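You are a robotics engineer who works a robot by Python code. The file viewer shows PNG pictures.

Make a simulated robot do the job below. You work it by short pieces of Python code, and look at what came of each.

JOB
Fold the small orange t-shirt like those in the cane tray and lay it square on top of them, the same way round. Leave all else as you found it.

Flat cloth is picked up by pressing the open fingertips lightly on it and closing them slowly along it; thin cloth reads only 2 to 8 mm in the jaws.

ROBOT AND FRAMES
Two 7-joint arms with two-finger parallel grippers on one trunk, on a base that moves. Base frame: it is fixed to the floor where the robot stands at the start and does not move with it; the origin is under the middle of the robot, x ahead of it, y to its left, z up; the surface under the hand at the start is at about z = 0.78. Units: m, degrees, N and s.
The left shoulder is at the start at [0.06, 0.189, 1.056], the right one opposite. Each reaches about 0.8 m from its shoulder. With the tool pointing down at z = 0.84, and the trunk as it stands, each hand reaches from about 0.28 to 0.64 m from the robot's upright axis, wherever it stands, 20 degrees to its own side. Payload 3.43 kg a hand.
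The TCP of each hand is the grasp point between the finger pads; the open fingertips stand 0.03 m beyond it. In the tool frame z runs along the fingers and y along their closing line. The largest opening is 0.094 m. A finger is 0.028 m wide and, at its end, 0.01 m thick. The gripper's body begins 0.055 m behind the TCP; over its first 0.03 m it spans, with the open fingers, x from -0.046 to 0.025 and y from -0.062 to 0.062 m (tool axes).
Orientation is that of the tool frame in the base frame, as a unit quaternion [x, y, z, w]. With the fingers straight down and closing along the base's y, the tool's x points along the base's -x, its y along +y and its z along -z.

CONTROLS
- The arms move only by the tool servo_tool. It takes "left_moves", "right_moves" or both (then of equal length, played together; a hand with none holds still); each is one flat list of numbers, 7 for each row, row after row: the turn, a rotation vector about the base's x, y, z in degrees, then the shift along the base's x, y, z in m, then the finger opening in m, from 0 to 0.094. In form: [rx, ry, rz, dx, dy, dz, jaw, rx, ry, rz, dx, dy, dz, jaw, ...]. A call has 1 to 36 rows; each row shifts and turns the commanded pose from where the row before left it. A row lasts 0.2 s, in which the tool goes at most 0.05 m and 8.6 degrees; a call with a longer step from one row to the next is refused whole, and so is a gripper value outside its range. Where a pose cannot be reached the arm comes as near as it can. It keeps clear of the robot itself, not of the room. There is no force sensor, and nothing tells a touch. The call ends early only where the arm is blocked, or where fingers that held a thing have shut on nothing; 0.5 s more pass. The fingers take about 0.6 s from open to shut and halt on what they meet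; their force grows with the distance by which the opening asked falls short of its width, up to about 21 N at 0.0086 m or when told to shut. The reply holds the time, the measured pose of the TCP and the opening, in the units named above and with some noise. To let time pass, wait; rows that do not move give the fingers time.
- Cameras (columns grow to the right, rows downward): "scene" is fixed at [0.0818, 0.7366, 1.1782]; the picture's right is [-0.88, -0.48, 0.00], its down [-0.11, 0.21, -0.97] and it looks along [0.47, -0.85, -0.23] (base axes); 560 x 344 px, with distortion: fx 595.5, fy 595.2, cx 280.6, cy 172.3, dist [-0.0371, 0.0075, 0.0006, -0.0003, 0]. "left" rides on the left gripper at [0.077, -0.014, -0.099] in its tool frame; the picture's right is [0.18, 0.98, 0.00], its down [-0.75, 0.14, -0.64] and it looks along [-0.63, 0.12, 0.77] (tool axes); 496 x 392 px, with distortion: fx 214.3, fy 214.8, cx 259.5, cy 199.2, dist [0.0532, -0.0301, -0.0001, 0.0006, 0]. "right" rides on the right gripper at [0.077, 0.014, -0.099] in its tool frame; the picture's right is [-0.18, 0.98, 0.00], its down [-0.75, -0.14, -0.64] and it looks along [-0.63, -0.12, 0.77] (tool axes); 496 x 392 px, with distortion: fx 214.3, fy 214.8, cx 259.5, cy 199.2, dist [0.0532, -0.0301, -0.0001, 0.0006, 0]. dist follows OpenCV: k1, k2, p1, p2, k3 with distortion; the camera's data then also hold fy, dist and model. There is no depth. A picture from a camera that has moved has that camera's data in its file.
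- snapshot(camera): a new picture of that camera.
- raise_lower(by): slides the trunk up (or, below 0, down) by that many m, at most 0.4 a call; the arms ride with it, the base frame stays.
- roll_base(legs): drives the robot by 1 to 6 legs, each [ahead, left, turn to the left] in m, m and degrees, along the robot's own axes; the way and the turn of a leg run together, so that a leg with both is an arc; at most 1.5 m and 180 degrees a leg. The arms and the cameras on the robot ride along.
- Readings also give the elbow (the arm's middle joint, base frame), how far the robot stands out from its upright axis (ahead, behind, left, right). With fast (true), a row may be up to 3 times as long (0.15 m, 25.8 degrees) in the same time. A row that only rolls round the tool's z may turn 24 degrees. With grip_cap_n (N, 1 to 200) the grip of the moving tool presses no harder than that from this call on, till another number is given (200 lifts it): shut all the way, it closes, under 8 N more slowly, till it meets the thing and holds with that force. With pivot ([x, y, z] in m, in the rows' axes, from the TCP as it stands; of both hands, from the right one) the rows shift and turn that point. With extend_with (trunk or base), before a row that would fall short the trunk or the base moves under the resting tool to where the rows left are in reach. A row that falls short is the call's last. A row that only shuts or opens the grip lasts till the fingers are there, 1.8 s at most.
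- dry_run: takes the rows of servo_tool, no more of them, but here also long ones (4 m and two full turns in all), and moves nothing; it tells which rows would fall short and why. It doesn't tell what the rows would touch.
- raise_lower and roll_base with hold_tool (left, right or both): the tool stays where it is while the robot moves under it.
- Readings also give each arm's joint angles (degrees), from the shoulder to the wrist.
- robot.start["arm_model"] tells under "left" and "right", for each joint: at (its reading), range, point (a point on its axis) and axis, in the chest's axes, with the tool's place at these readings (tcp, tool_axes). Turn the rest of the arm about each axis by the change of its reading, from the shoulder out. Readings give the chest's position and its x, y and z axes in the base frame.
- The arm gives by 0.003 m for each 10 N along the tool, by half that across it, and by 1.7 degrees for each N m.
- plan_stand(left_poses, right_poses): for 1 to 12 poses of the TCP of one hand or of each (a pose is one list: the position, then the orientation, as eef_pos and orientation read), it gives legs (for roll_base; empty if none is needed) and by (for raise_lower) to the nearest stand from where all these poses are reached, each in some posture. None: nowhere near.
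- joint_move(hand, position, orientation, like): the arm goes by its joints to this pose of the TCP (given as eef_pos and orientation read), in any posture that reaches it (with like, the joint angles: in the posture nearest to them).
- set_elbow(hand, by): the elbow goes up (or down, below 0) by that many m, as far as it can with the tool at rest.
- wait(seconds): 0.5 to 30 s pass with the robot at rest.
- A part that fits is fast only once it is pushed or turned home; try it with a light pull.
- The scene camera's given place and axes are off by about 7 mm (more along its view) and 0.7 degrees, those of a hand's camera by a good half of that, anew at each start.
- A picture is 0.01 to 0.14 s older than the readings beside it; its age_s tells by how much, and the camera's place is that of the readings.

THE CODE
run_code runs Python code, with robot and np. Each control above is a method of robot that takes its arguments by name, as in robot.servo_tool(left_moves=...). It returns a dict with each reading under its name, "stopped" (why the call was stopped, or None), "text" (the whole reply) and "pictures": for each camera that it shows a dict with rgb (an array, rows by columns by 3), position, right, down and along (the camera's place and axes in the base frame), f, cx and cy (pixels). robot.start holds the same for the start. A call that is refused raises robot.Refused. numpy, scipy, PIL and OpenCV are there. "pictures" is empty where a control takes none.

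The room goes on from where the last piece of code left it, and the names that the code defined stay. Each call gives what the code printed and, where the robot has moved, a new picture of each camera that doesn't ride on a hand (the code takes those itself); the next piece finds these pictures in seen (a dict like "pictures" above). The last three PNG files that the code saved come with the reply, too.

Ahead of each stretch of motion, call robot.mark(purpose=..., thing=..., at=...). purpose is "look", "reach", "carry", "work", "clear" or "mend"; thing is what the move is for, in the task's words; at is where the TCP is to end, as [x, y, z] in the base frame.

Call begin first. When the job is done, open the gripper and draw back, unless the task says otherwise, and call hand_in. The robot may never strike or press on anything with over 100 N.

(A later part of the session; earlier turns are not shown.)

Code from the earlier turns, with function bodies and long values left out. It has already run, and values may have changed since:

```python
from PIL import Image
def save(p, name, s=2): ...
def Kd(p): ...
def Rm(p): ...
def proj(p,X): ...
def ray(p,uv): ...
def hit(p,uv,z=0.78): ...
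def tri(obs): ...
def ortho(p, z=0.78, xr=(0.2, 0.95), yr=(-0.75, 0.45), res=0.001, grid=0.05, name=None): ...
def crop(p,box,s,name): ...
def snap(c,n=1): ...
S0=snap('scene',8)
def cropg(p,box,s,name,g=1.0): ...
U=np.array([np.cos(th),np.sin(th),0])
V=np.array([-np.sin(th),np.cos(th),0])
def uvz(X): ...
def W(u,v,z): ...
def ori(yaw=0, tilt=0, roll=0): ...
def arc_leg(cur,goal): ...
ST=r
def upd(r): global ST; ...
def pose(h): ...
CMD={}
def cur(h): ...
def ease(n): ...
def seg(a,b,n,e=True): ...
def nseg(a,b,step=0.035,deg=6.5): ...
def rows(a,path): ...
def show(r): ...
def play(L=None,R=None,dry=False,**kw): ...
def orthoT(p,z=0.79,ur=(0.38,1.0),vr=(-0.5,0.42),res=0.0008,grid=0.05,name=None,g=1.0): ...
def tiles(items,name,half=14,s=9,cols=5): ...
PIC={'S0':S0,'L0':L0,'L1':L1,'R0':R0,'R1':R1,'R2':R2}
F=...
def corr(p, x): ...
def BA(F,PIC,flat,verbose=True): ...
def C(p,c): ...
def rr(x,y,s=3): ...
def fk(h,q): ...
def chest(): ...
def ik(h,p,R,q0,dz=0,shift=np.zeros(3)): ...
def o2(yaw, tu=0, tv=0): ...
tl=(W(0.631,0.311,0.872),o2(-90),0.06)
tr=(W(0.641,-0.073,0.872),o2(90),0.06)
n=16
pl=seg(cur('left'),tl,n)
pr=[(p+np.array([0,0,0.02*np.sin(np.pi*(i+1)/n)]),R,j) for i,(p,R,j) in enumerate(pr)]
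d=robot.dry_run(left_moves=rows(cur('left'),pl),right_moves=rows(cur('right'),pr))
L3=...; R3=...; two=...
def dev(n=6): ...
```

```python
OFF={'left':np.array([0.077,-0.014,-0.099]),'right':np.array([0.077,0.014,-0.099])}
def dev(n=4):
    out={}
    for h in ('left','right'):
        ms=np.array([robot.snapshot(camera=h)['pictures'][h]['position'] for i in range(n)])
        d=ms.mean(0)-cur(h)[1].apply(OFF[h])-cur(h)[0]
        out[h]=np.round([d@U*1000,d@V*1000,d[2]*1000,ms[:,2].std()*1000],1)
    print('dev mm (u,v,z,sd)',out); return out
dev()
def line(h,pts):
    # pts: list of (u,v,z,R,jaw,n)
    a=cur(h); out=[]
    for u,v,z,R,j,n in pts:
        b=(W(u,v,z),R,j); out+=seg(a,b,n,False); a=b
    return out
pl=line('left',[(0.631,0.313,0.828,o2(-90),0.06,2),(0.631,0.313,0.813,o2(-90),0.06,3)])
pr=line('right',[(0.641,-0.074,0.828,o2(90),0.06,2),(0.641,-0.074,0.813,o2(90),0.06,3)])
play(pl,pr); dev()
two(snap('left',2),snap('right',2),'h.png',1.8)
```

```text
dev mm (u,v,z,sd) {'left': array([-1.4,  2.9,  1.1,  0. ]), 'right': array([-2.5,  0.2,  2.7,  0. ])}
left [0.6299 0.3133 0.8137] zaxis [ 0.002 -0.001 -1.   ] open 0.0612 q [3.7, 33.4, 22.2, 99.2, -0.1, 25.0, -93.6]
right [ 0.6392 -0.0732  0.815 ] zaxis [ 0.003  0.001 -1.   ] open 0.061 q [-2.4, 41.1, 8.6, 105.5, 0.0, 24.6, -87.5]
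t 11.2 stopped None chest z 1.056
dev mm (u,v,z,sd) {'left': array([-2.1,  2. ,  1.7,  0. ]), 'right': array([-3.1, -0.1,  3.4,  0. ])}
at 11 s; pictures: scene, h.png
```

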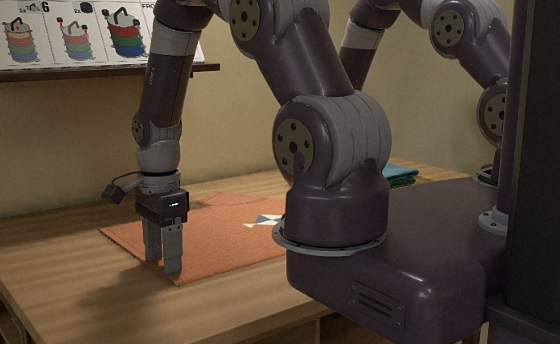

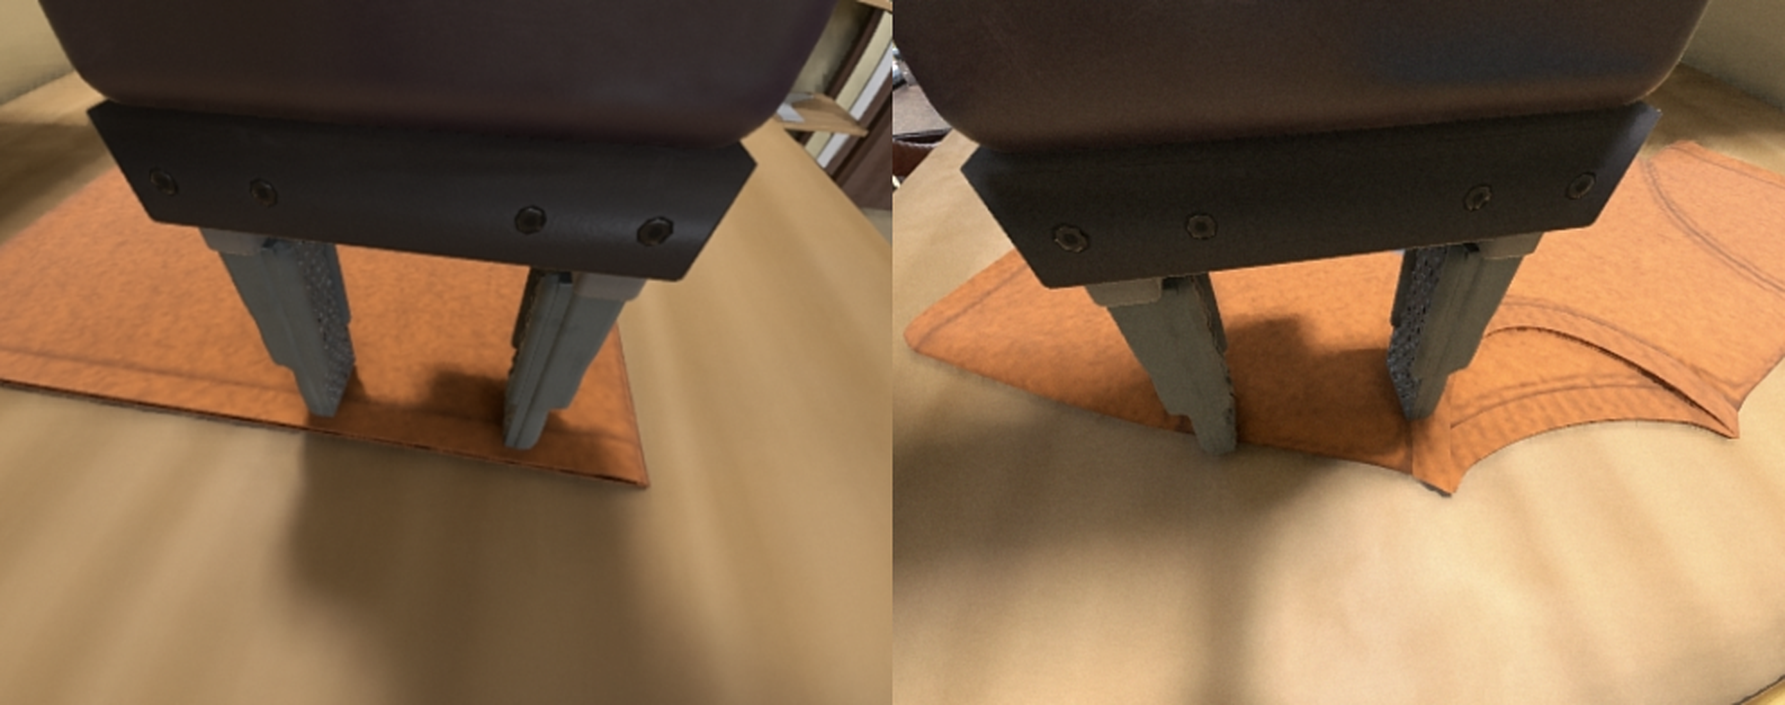

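```python
pl=line('left',[(0.631,0.313,0.8105,o2(-90),0.06,1)])
pr=line('right',[(0.641,-0.074,0.8100,o2(90),0.06,1)])
play(pl,pr); dev(1)
L4=snap('left',2);R4=snap('right',2)
def zoom2(a,b,name,box=(110,70,390,250),s=3.2):
    A=[Image.fromarray(p['rgb']).crop(box).rotate(180) for p in (a,b)]
    im=Image.fromarray(np.hstack([np.array(x) for x in A])); im.resize((int(im.width*s),int(im.height*s)),Image.LANCZOS).save(name)
zoom2(L4,R4,'h.png')
```

```text
left [0.6295 0.3135 0.8116] zaxis [ 0.  0. -1.] open 0.058 q [3.8, 33.9, 22.2, 98.9, 0.1, 25.0, -93.8]
right [ 0.6391 -0.0731  0.8145] zaxis [ 0.007  0.    -1.   ] open 0.0599 q [-2.4, 41.1, 8.8, 105.6, 0.0, 24.0, -87.5]
t 12.4 stopped None chest z 1.056
dev mm (u,v,z,sd) {'left': array([-2.1,  2.4,  1.9,  0. ]), 'right': array([-3.8, -0.1,  5.6,  0. ])}
at 12 s; pictures: scene, h.png
```

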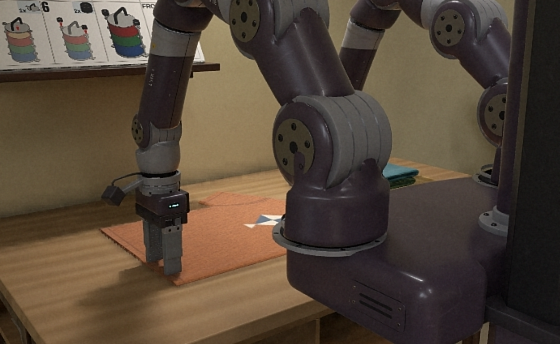

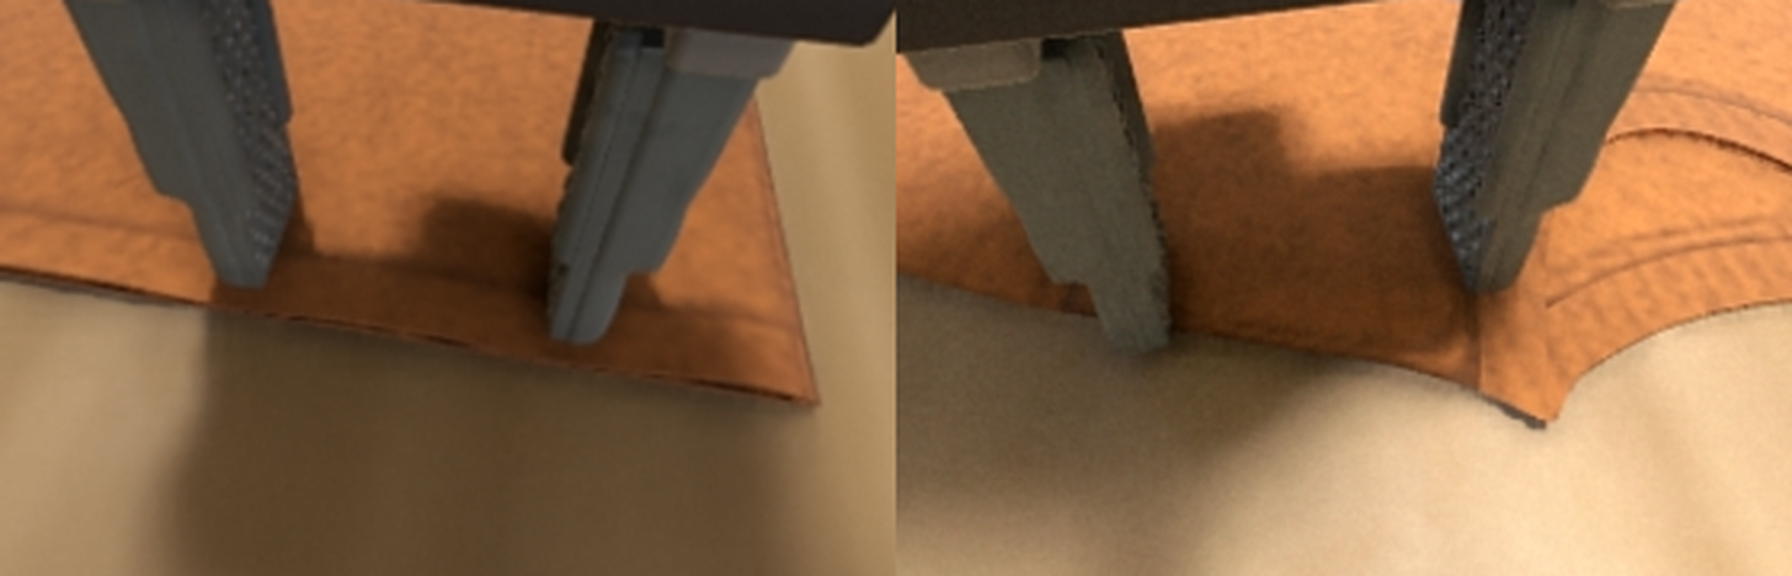

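```python
pl=line('left',[(0.631,0.313,0.8065,o2(-90),0.06,1)])
play(pl,None); dev(1)
L4=snap('left',2);R4=snap('right',2)
zoom2(L4,R4,'h.png')
```

```text
left [0.6303 0.3131 0.8105] zaxis [-0.003 -0.001 -1.   ] open 0.0604 q [3.7, 34.3, 22.2, 98.5, -0.1, 25.1, -93.6]
right [ 0.6391 -0.0731  0.8145] zaxis [ 0.007  0.    -1.   ] open 0.0599 q [-2.4, 41.2, 8.7, 105.5, 0.0, 24.0, -87.6]
t 13.1 stopped None chest z 1.0563
dev mm (u,v,z,sd) {'left': array([-1.4,  1.9,  5.1,  0. ]), 'right': array([-3.9, -0.1,  5.6,  0. ])}
at 13 s; pictures: scene, h.png
```

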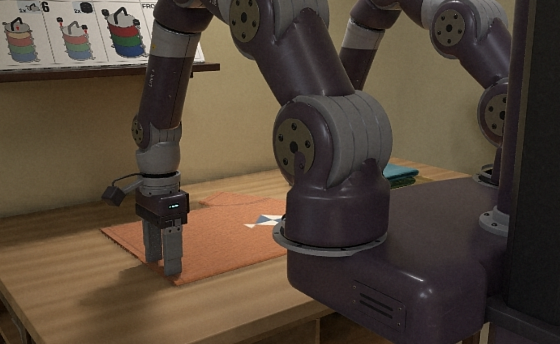

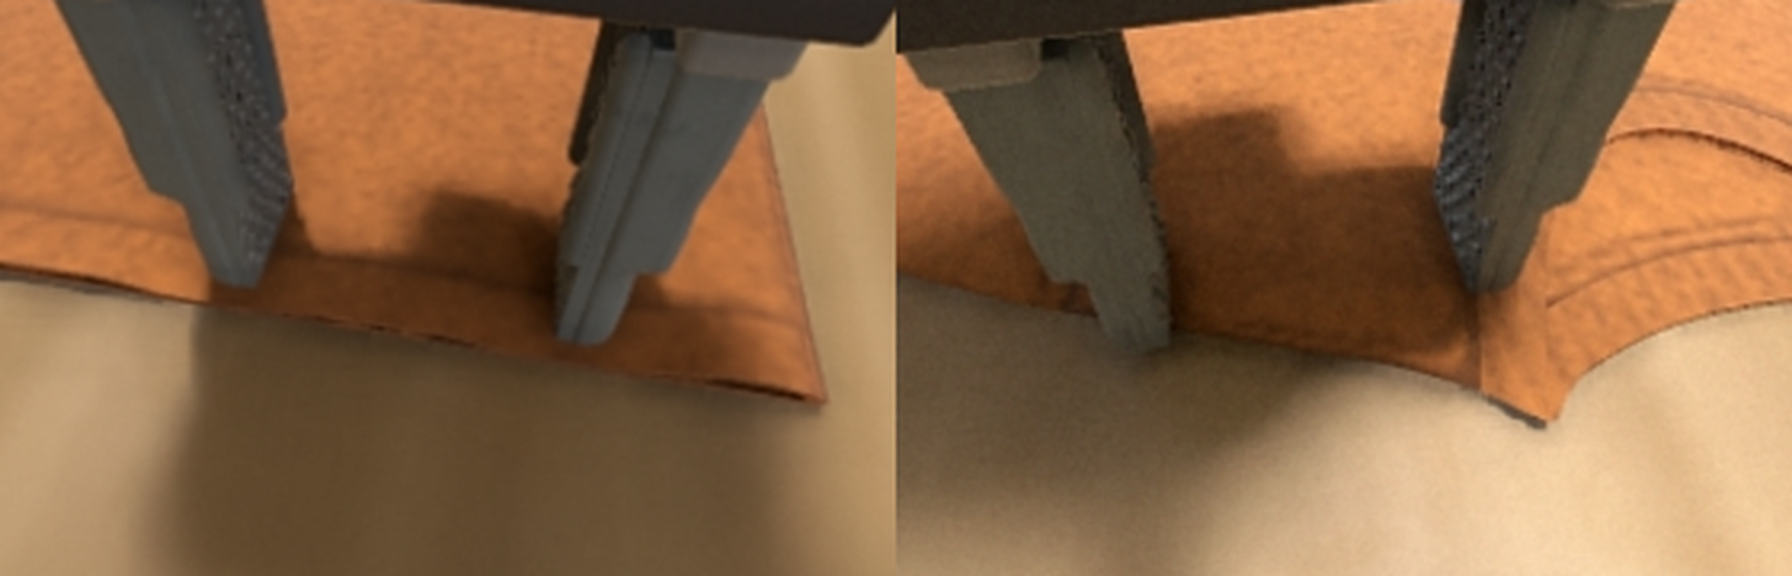

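```python
js=[0.054,0.048,0.042,0.036,0.030,0.024,0.018,0.012,0.0,0.0]
zl=np.linspace(0.8075,0.8085,len(js)); zr=np.linspace(0.8105,0.8115,len(js))
pl=[(W(0.631,0.313,z),o2(-90),j) for z,j in zip(zl,js)]
pr=[(W(0.641,-0.074,z),o2(90),j) for z,j in zip(zr,js)]
play(pl,pr); dev(1)
L4=snap('left',2);R4=snap('right',2)
zoom2(L4,R4,'z.png'); two(L4,R4,'h.png',1.8)
```

```text
left [0.6303 0.3129 0.8109] zaxis [ 0.004  0.002 -1.   ] open 0.0049 q [3.7, 33.9, 22.3, 98.8, -0.2, 24.7, -93.6]
right [ 0.6398 -0.0735  0.8149] zaxis [-0.003  0.002 -1.   ] open 0.0046 q [-2.3, 41.4, 8.5, 105.0, 0.3, 25.2, -87.9]
t 17.3 stopped None chest z 1.0561
dev mm (u,v,z,sd) {'left': array([-1.4,  1.7,  3.5,  0. ]), 'right': array([-1.9, -0.6,  4.5,  0. ])}
at 17 s; pictures: scene, z.png, h.png
```

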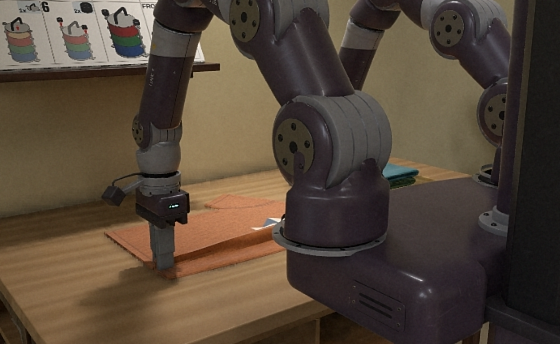

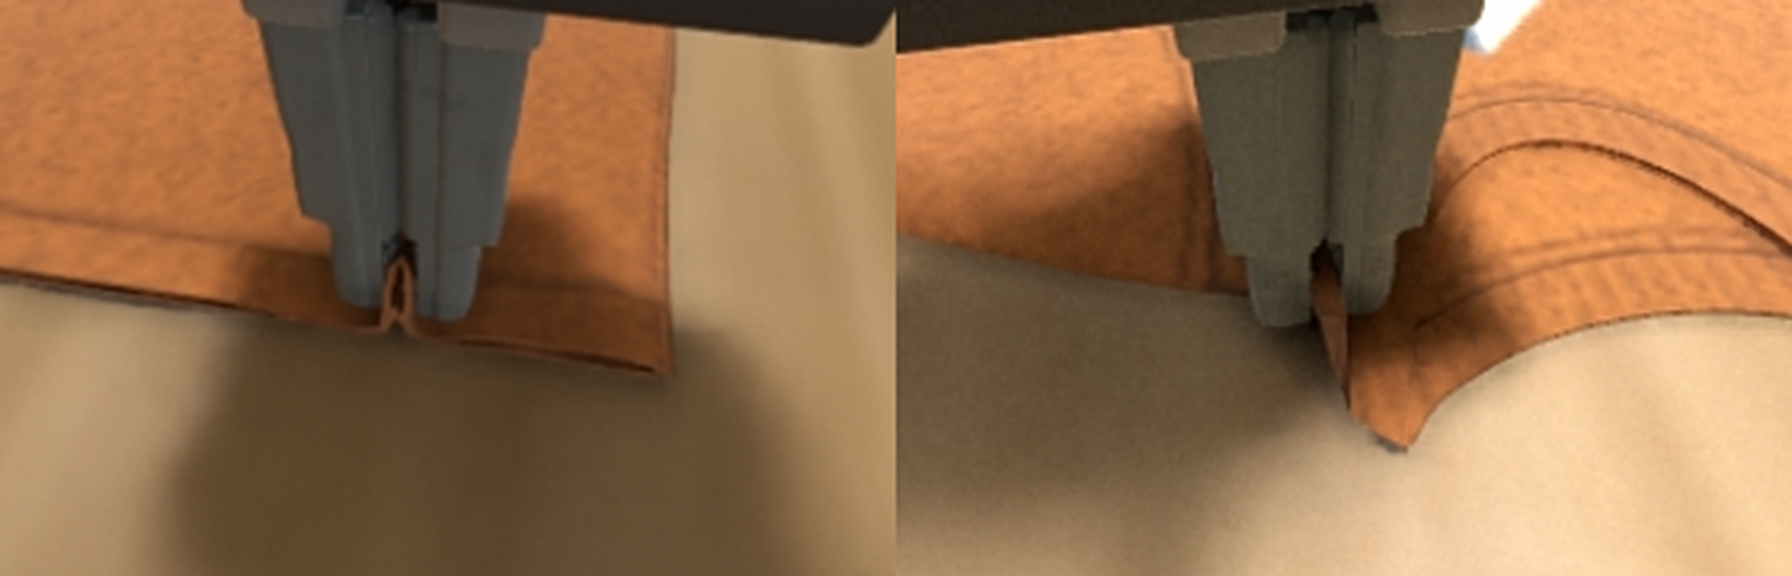

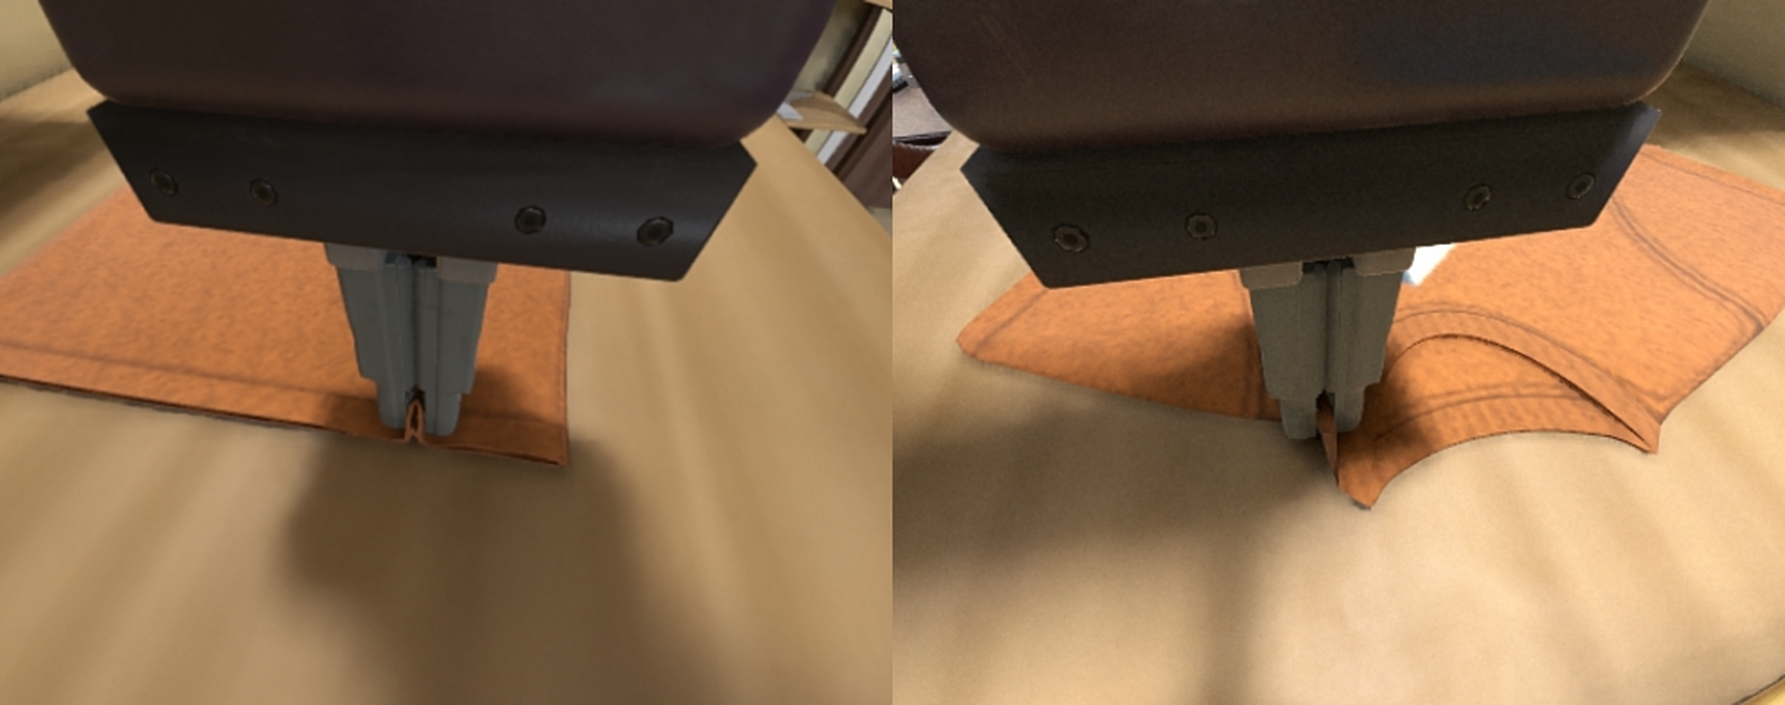

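```python
for dz in (0.16,0.19,0.22):
    for h,yaw,v in (('right',90,-0.074),('left',-90,0.313)):
        q=np.array(ST[h+'_joint angles']); out=[]
        for u,z,t in [(0.64,0.81+dz,0),(0.54,1.09,0),(0.43,1.16,0),(0.43,1.13,0),(0.55,1.06,0),(0.65,0.98,0),(0.72,0.90,0),(0.76,0.84,0),(0.78,0.82,0),(0.80,0.82,5),(0.46,0.81,0)]:
            q,e,_=ik(h,W(u,v,z),o2(yaw,t),q,dz); out.append(float(round(e,1)))
        print(dz,h,out,q.round())
robot.mark(purpose='work',thing='small orange t-shirt: lift to turn it face down',at=list(W(0.641,-0.074,1.0)))
r=upd(robot.raise_lower(by=0.18)); show(r); CMD.clear()
CMD['left']=(pose('left')[0],o2(-90),0.0); CMD['right']=(pose('right')[0],o2(90),0.0)
two(snap('left',2),snap('right',2),'h.png',1.8); save(snap('scene',2),'s.png',2)
```

```text
0.16 right [0.0, 0.0, 0.0, 0.0, 0.0, 0.0, 0.0, 0.0, 0.0, 0.0, 0.0] [ -4.  54.  35. 114.  -0. -23. -86.]
0.16 left [0.0, 0.0, 0.0, 0.0, 0.0, 0.0, 0.0, 0.0, 0.0, 0.0, 0.0] [  7.  51.  39. 111.   0. -21. -97.]
0.19 right [0.0, 0.0, 0.0, 0.0, 0.0, 0.0, 0.0, 0.0, 0.0, 0.0, 0.0] [ -4.  59.  36. 108.  -0. -23. -86.]
0.19 left [0.0, 0.0, 0.0, 0.0, 0.0, 0.0, 0.0, 0.0, 0.0, 0.0, 0.0] [  7.  57.  39. 105.   0. -22. -97.]
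0.22 right [0.0, 0.0, 0.0, 0.0, 0.0, 0.0, 0.0, 0.0, 0.0, 0.0, 0.0] [ -4.  66.  35. 103.  -0. -24. -86.]
0.22 left [0.0, 0.0, 0.0, 0.0, 0.0, 0.0, 0.0, 0.0, 0.0, 0.5, 0.0] [  7.  66.  35. 103.   0. -24. -97.]
left [0.6307 0.3133 0.9887] zaxis [-0.001  0.003 -1.   ] open 0.0047 q [3.7, 35.3, 20.4, 100.1, -0.2, 24.1, -93.7]
right [ 0.6397 -0.0738  0.992 ] zaxis [-0.004  0.001 -1.   ] open 0.0046 q [-2.3, 43.8, 4.7, 107.5, 0.0, 24.2, -87.6]
t 19.9 stopped None chest z 1.2369
at 21 s; pictures: scene, h.png, s.png
```

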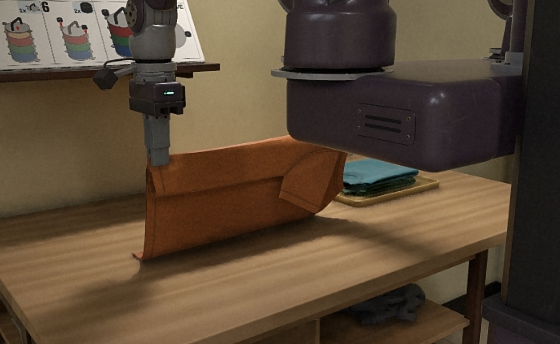

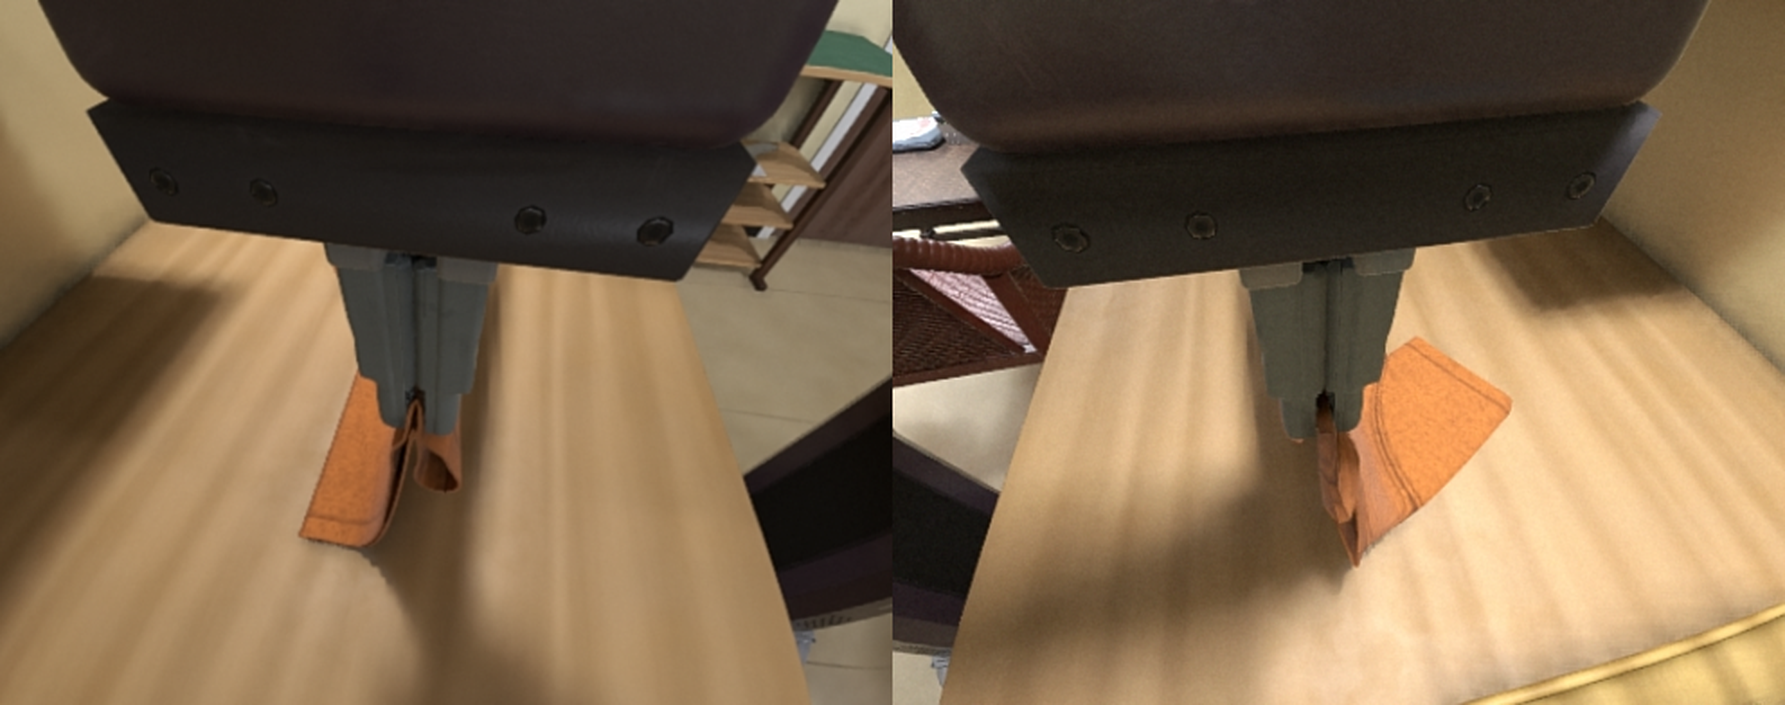

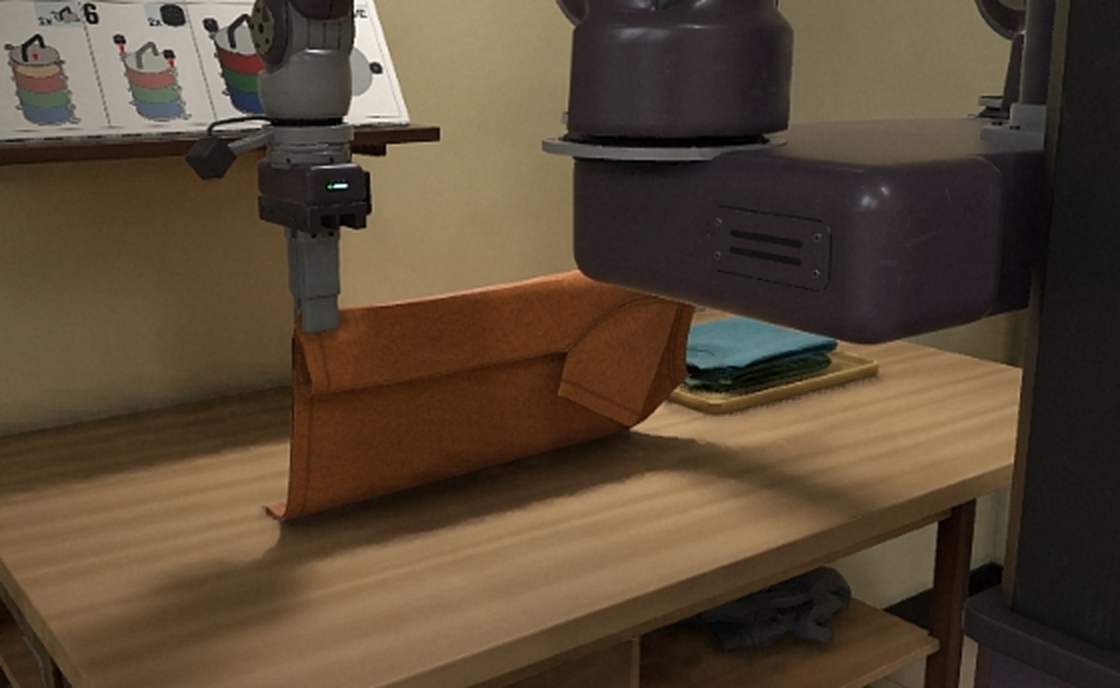

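```python
from scipy.interpolate import PchipInterpolator
def curve(pts,n,e=True):
    # pts rows of numbers, first is the start; spaced by arc length of the first three columns
    pts=np.array(pts,float); d=np.r_[0,np.cumsum(np.linalg.norm(np.diff(pts[:,:3],axis=0),axis=1))]
    f=PchipInterpolator(d/d[-1],pts); return f(ease(n) if e else np.arange(1,n+1)/n)
def uv0(h):
    p=cur(h)[0]; return [p@U,p@V,p[2]]
cl=curve([uv0('left'),(0.58,0.313,1.075),(0.50,0.313,1.135),(0.425,0.313,1.155)],14)
cr=curve([uv0('right'),(0.585,-0.074,1.079),(0.50,-0.074,1.139),(0.425,-0.074,1.159)],14)
pl=[(W(*x),o2(-90),0) for x in cl]; pr=[(W(*x),o2(90),0) for x in cr]
def both(pl,pr,**kw):
    a={}
    if pl: a['left_moves']=rows(cur('left'),pl)
    if pr: a['right_moves']=rows(cur('right'),pr)
    d=robot.dry_run(**a)
    if 'every row' not in d['text']:
        print('NOT RUN:',d['text']); return None
    return play(pl,pr,**kw)
robot.mark(purpose='work',thing='small orange t-shirt: lift to turn it face down',at=list(pr[-1][0]))
both(pl,pr)
L5=snap('left',2);R5=snap('right',2);S5=snap('scene',2)
two(L5,R5,'h.png',1.8); save(S5,'s.png',2)
```

```text
left [0.4239 0.3129 1.155 ] zaxis [ 0.001  0.002 -1.   ] open 0.0047 q [8.0, -17.1, 14.8, 142.7, -0.1, 39.5, -98.0]
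right [ 0.425  -0.0736  1.1604] zaxis [-0.004  0.    -1.   ] open 0.0046 q [-5.2, -11.9, 4.8, 147.4, 0.1, 39.9, -84.8]
t 24.0 stopped None chest z 1.2344
at 26 s; pictures: scene, h.png, s.png
```

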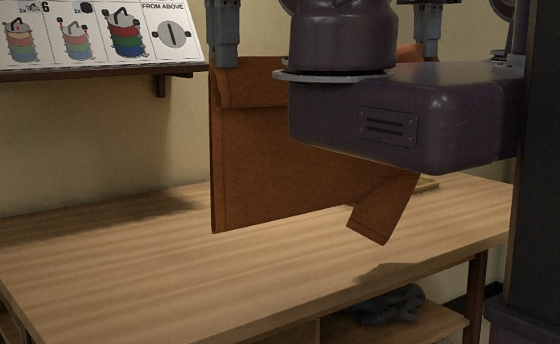

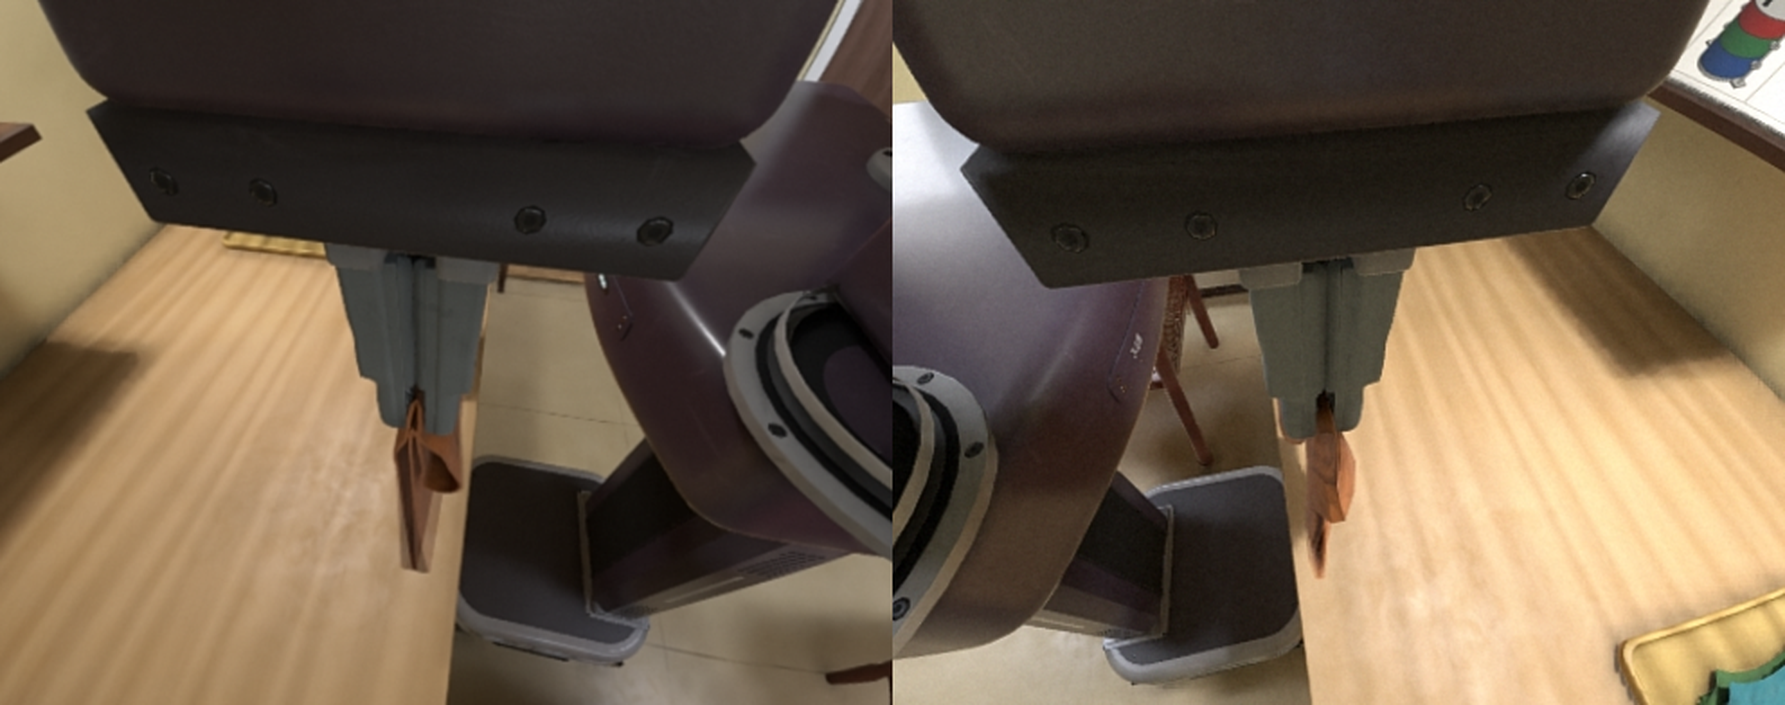

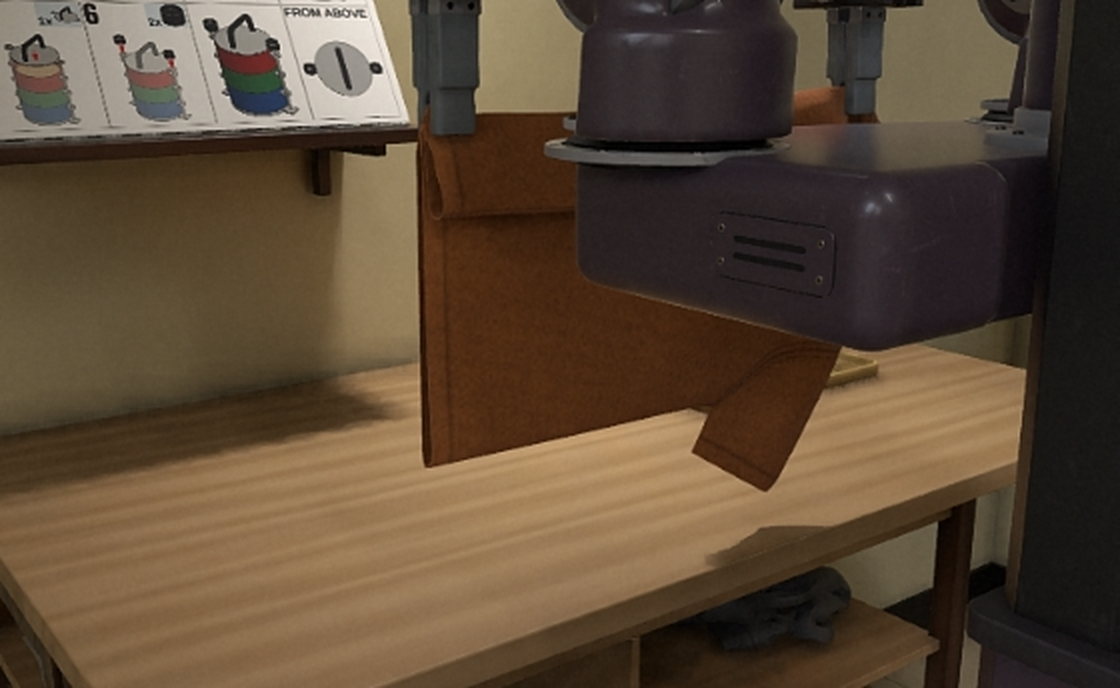

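```python
def hitU(p,uv,u):
    d=ray(p,uv)[0]; o=p['position']; return o+d*(u-o@U)/(d@U)
def hitV(p,uv,v):
    d=ray(p,uv)[0]; o=p['position']; return o+d*(v-o@V)/(d@V)
Sc=C(S0,'S')
for k,uv in [('tip',(384,245)),('slv in',(346,225)),('hem low',(213,233)),('flap edge',(219,109)),('apex',(240,56.5)),('fingertip',(226,67.5))]:
    print(k,uvz(hitU(Sc,uv,0.425))[0])
X,e=tri([(Sc,(219.5,64)),(C(L5,'L'),rr(33,125,1.8))]); print('shelf',uvz(X),e)
```

```text
tip [0.425 0.005 0.819]
slv in [0.425 0.094 0.873]
hem low [0.425 0.335 0.91 ]
flap edge [0.425 0.321 1.074]
apex [0.425 0.288 1.139]
fingertip [0.425 0.31  1.126]
shelf [[0.865 0.055 1.1  ]] [array([-0.2,  0.1]), array([-0.1,  0.2])]
at 26 s; pictures: none, as the robot has not moved
```

```python
key=[(0.425,1.157),(0.431,1.122),(0.468,1.092),(0.538,1.045),(0.618,0.98),(0.682,0.92),(0.729,0.865),(0.754,0.834),(0.762,0.824)]
c=curve([(u,0,z) for u,z in key],26)
pl=[(W(u,0.313,z-0.002),o2(-90),0) for u,_,z in c]; pr=[(W(u,-0.074,z+0.002),o2(90),0) for u,_,z in c]
robot.mark(purpose='work',thing='small orange t-shirt: lay it face down with the first side folded in',at=list(pr[-1][0]))
both(pl,pr)
L6=snap('left',2);R6=snap('right',2);S6=snap('scene',3)
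two(L6,R6,'h.png',1.8); cropg(S6,(80,130,460,310),4,'s.png',0.8)
orthoT(C(S6,'S'),0.787,(0.36,0.9),(-0.25,0.42),0.0006,name='o1.png',g=0.8)
```

```text
left [0.7617 0.3133 0.8225] zaxis [-0.001  0.003 -1.   ] open 0.0047 q [2.8, 83.0, 8.8, 48.3, -0.1, 39.7, -92.8]
right [ 0.7621 -0.0736  0.8271] zaxis [-0.001  0.003 -1.   ] open 0.0046 q [-1.7, 84.0, 3.8, 53.5, 0.2, 38.7, -88.4]
t 31.6 stopped None chest z 1.2345
at 32 s; pictures: scene, h.png, s.png, o1.png
```

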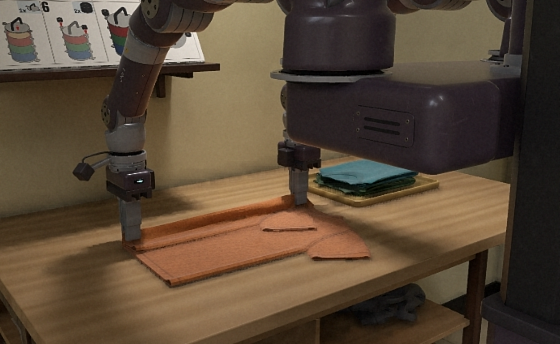

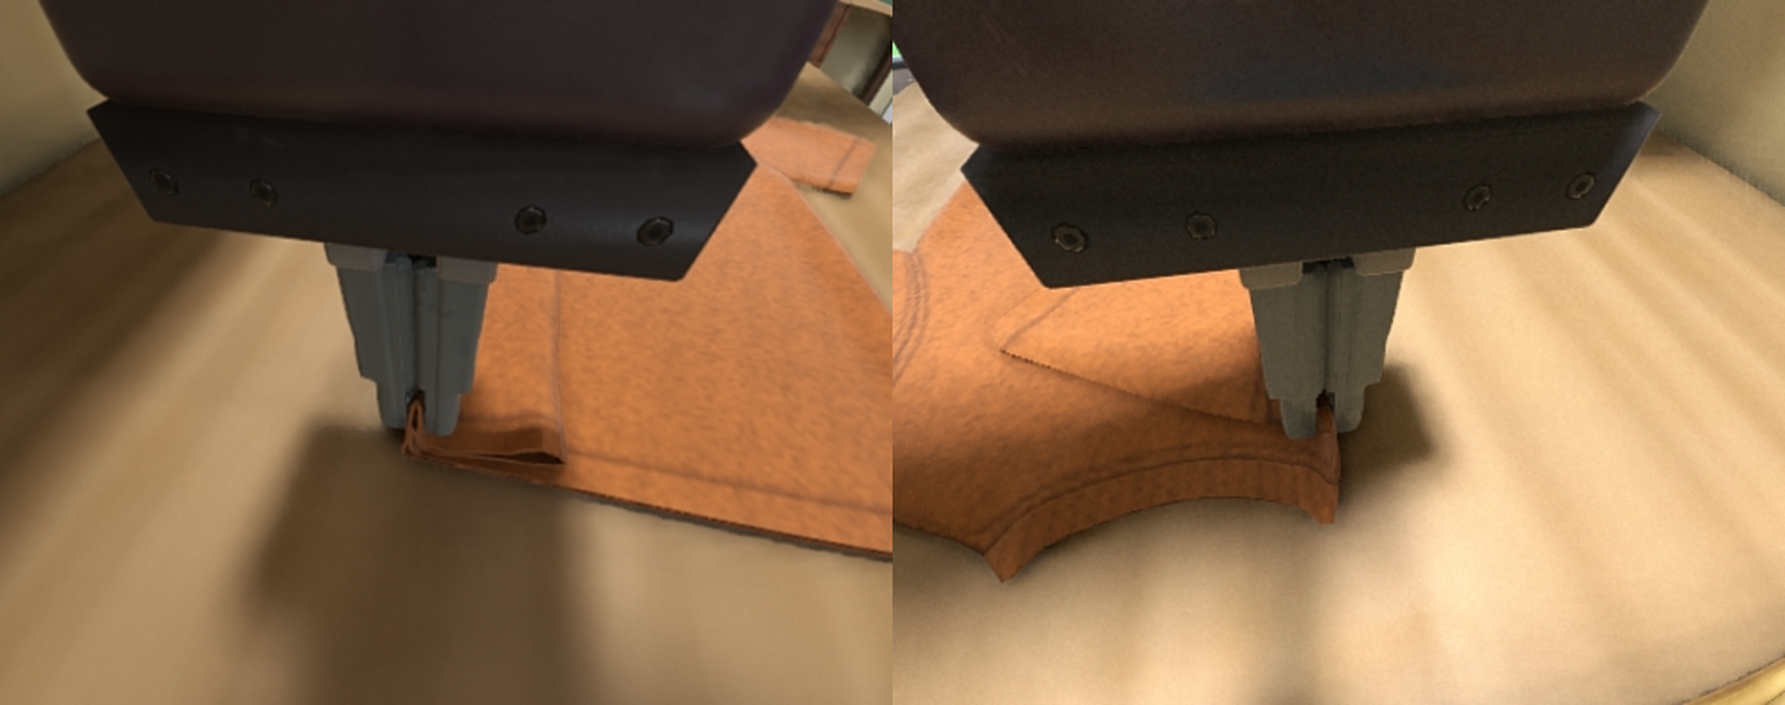

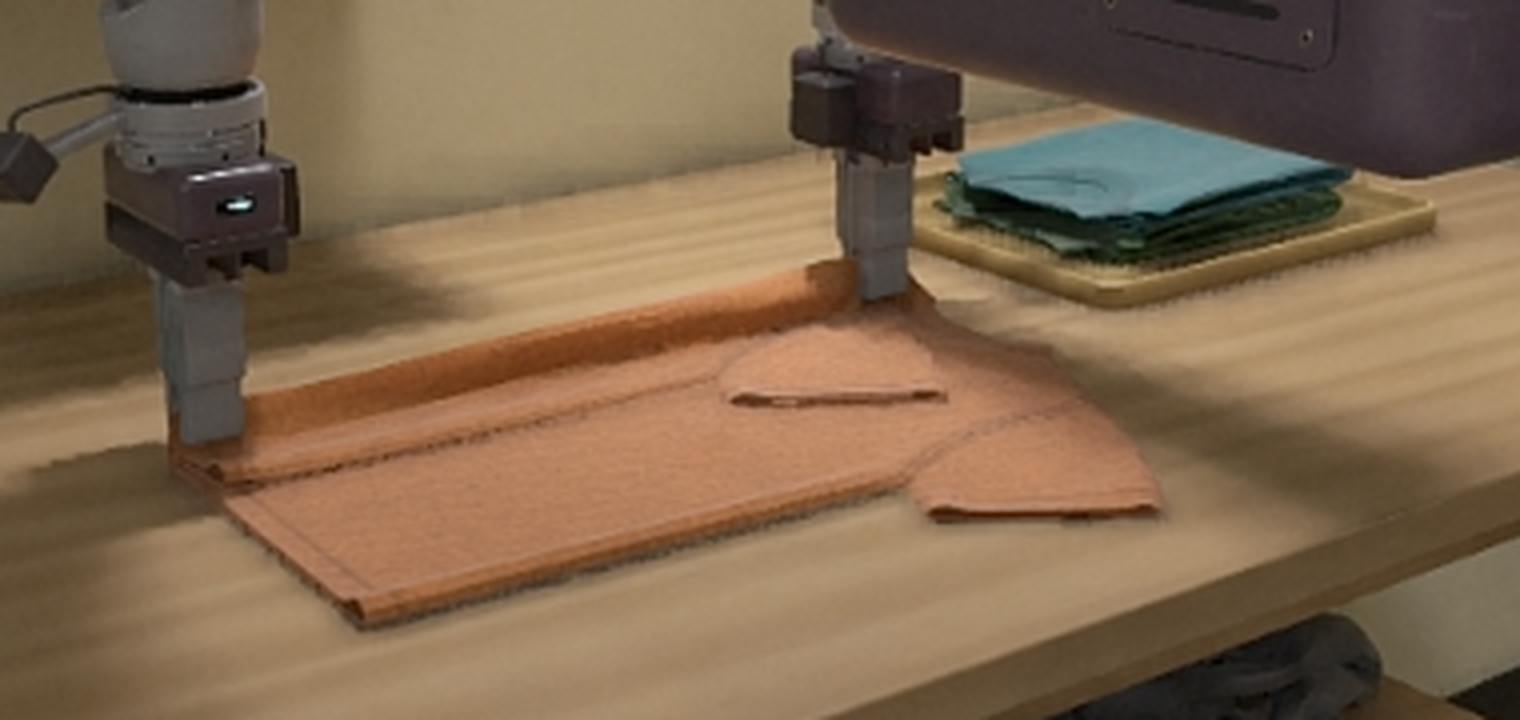

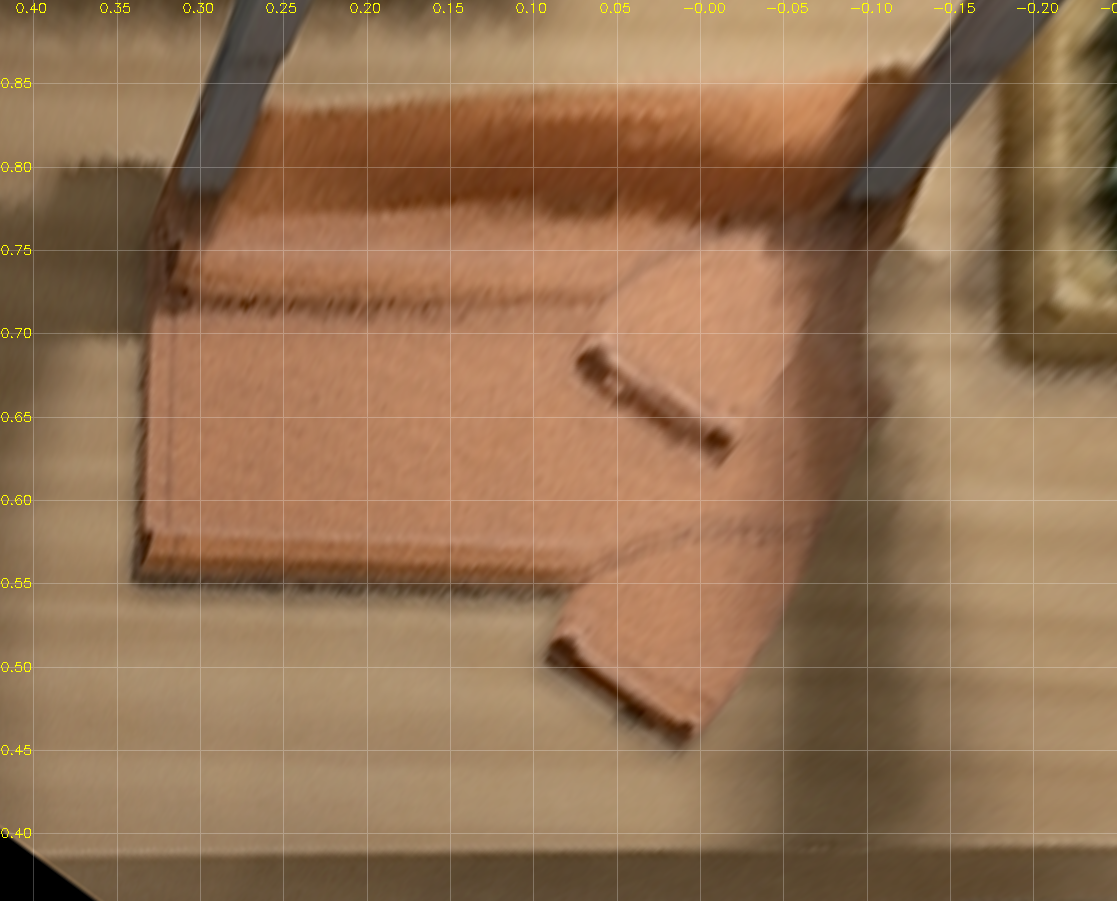

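```python
def rel(h,v,yaw,dz):
    return line(h,[(0.768,v,0.824+dz,o2(yaw,1),0.018,1),(0.776,v,0.825+dz,o2(yaw,3),0.034,1),(0.786,v,0.829+dz,o2(yaw,6),0.044,1),(0.795,v,0.840+dz,o2(yaw,9),0.046,1),(0.795,v,0.862+dz,o2(yaw,10),0.046,1)])
pl=rel('left',0.313,-90,-0.002); pr=rel('right',-0.074,90,0.002)
def cont(path,pts,n,yaw):
    # pts: (u,v,z,tilt,jaw)
    c=curve(pts,n); return path+[(W(*x[:3]),o2(yaw,x[3]),x[4]) for x in c]
pl=cont(pl,[(0.795,0.313,0.860,10,0.046),(0.76,0.313,0.895,9,0.046),(0.65,0.315,0.90,5,0.046),(0.563,0.316,0.875,3,0.046)],12,-90)
pr=cont(pr,[(0.795,-0.074,0.864,10,0.046),(0.76,-0.066,0.90,9,0.046),(0.60,-0.02,0.905,5,0.046),(0.472,0.016,0.878,3,0.046)],12,90)
robot.mark(purpose='clear',thing='small orange t-shirt (first side fold)',at=list(pr[4][0]))
ok=both(pl[:5],pr[:5])
if ok:
    robot.mark(purpose='reach',thing='small orange t-shirt (near sleeve and near hem corner)',at=list(W(0.472,0.016,0.812)))
    both(pl[5:],pr[5:])
L7=snap('left',3);R7=snap('right',3);S7=snap('scene',4)
two(L7,R7,'h.png',1.8); cropg(S7,(80,130,460,310),4,'s.png',0.8)
a=orthoT(C(L7,'L'),0.787,(0.40,0.85),(0.05,0.40),0.0005); b=orthoT(C(R7,'R'),0.787,(0.40,0.85),(-0.16,0.19),0.0005)
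Image.fromarray(np.hstack([a,b])).save('o1.png')
```

```text
left [0.795  0.3127 0.8601] zaxis [ 0.173 -0.005 -0.985] open 0.0443 q [2.9, 75.0, 11.8, 53.5, 1.7, 29.7, -94.4]
right [ 0.7957 -0.0745  0.8648] zaxis [ 0.168  0.003 -0.986] open 0.0469 q [-1.7, 76.5, 6.0, 58.6, -0.4, 29.0, -87.9]
t 33.5 stopped None chest z 1.2344
left [0.5628 0.3164 0.8753] zaxis [ 0.055 -0.003 -0.998] open 0.0443 q [5.3, 33.5, 51.2, 90.3, 12.6, 1.8, -108.1]
right [0.4721 0.0162 0.8792] zaxis [ 0.052 -0.    -0.999] open 0.0469 q [-26.3, 7.7, 84.9, 81.8, -25.6, 3.2, -38.1]
t 36.7 stopped None chest z 1.2343
at 37 s; pictures: scene, h.png, s.png, o1.png
```

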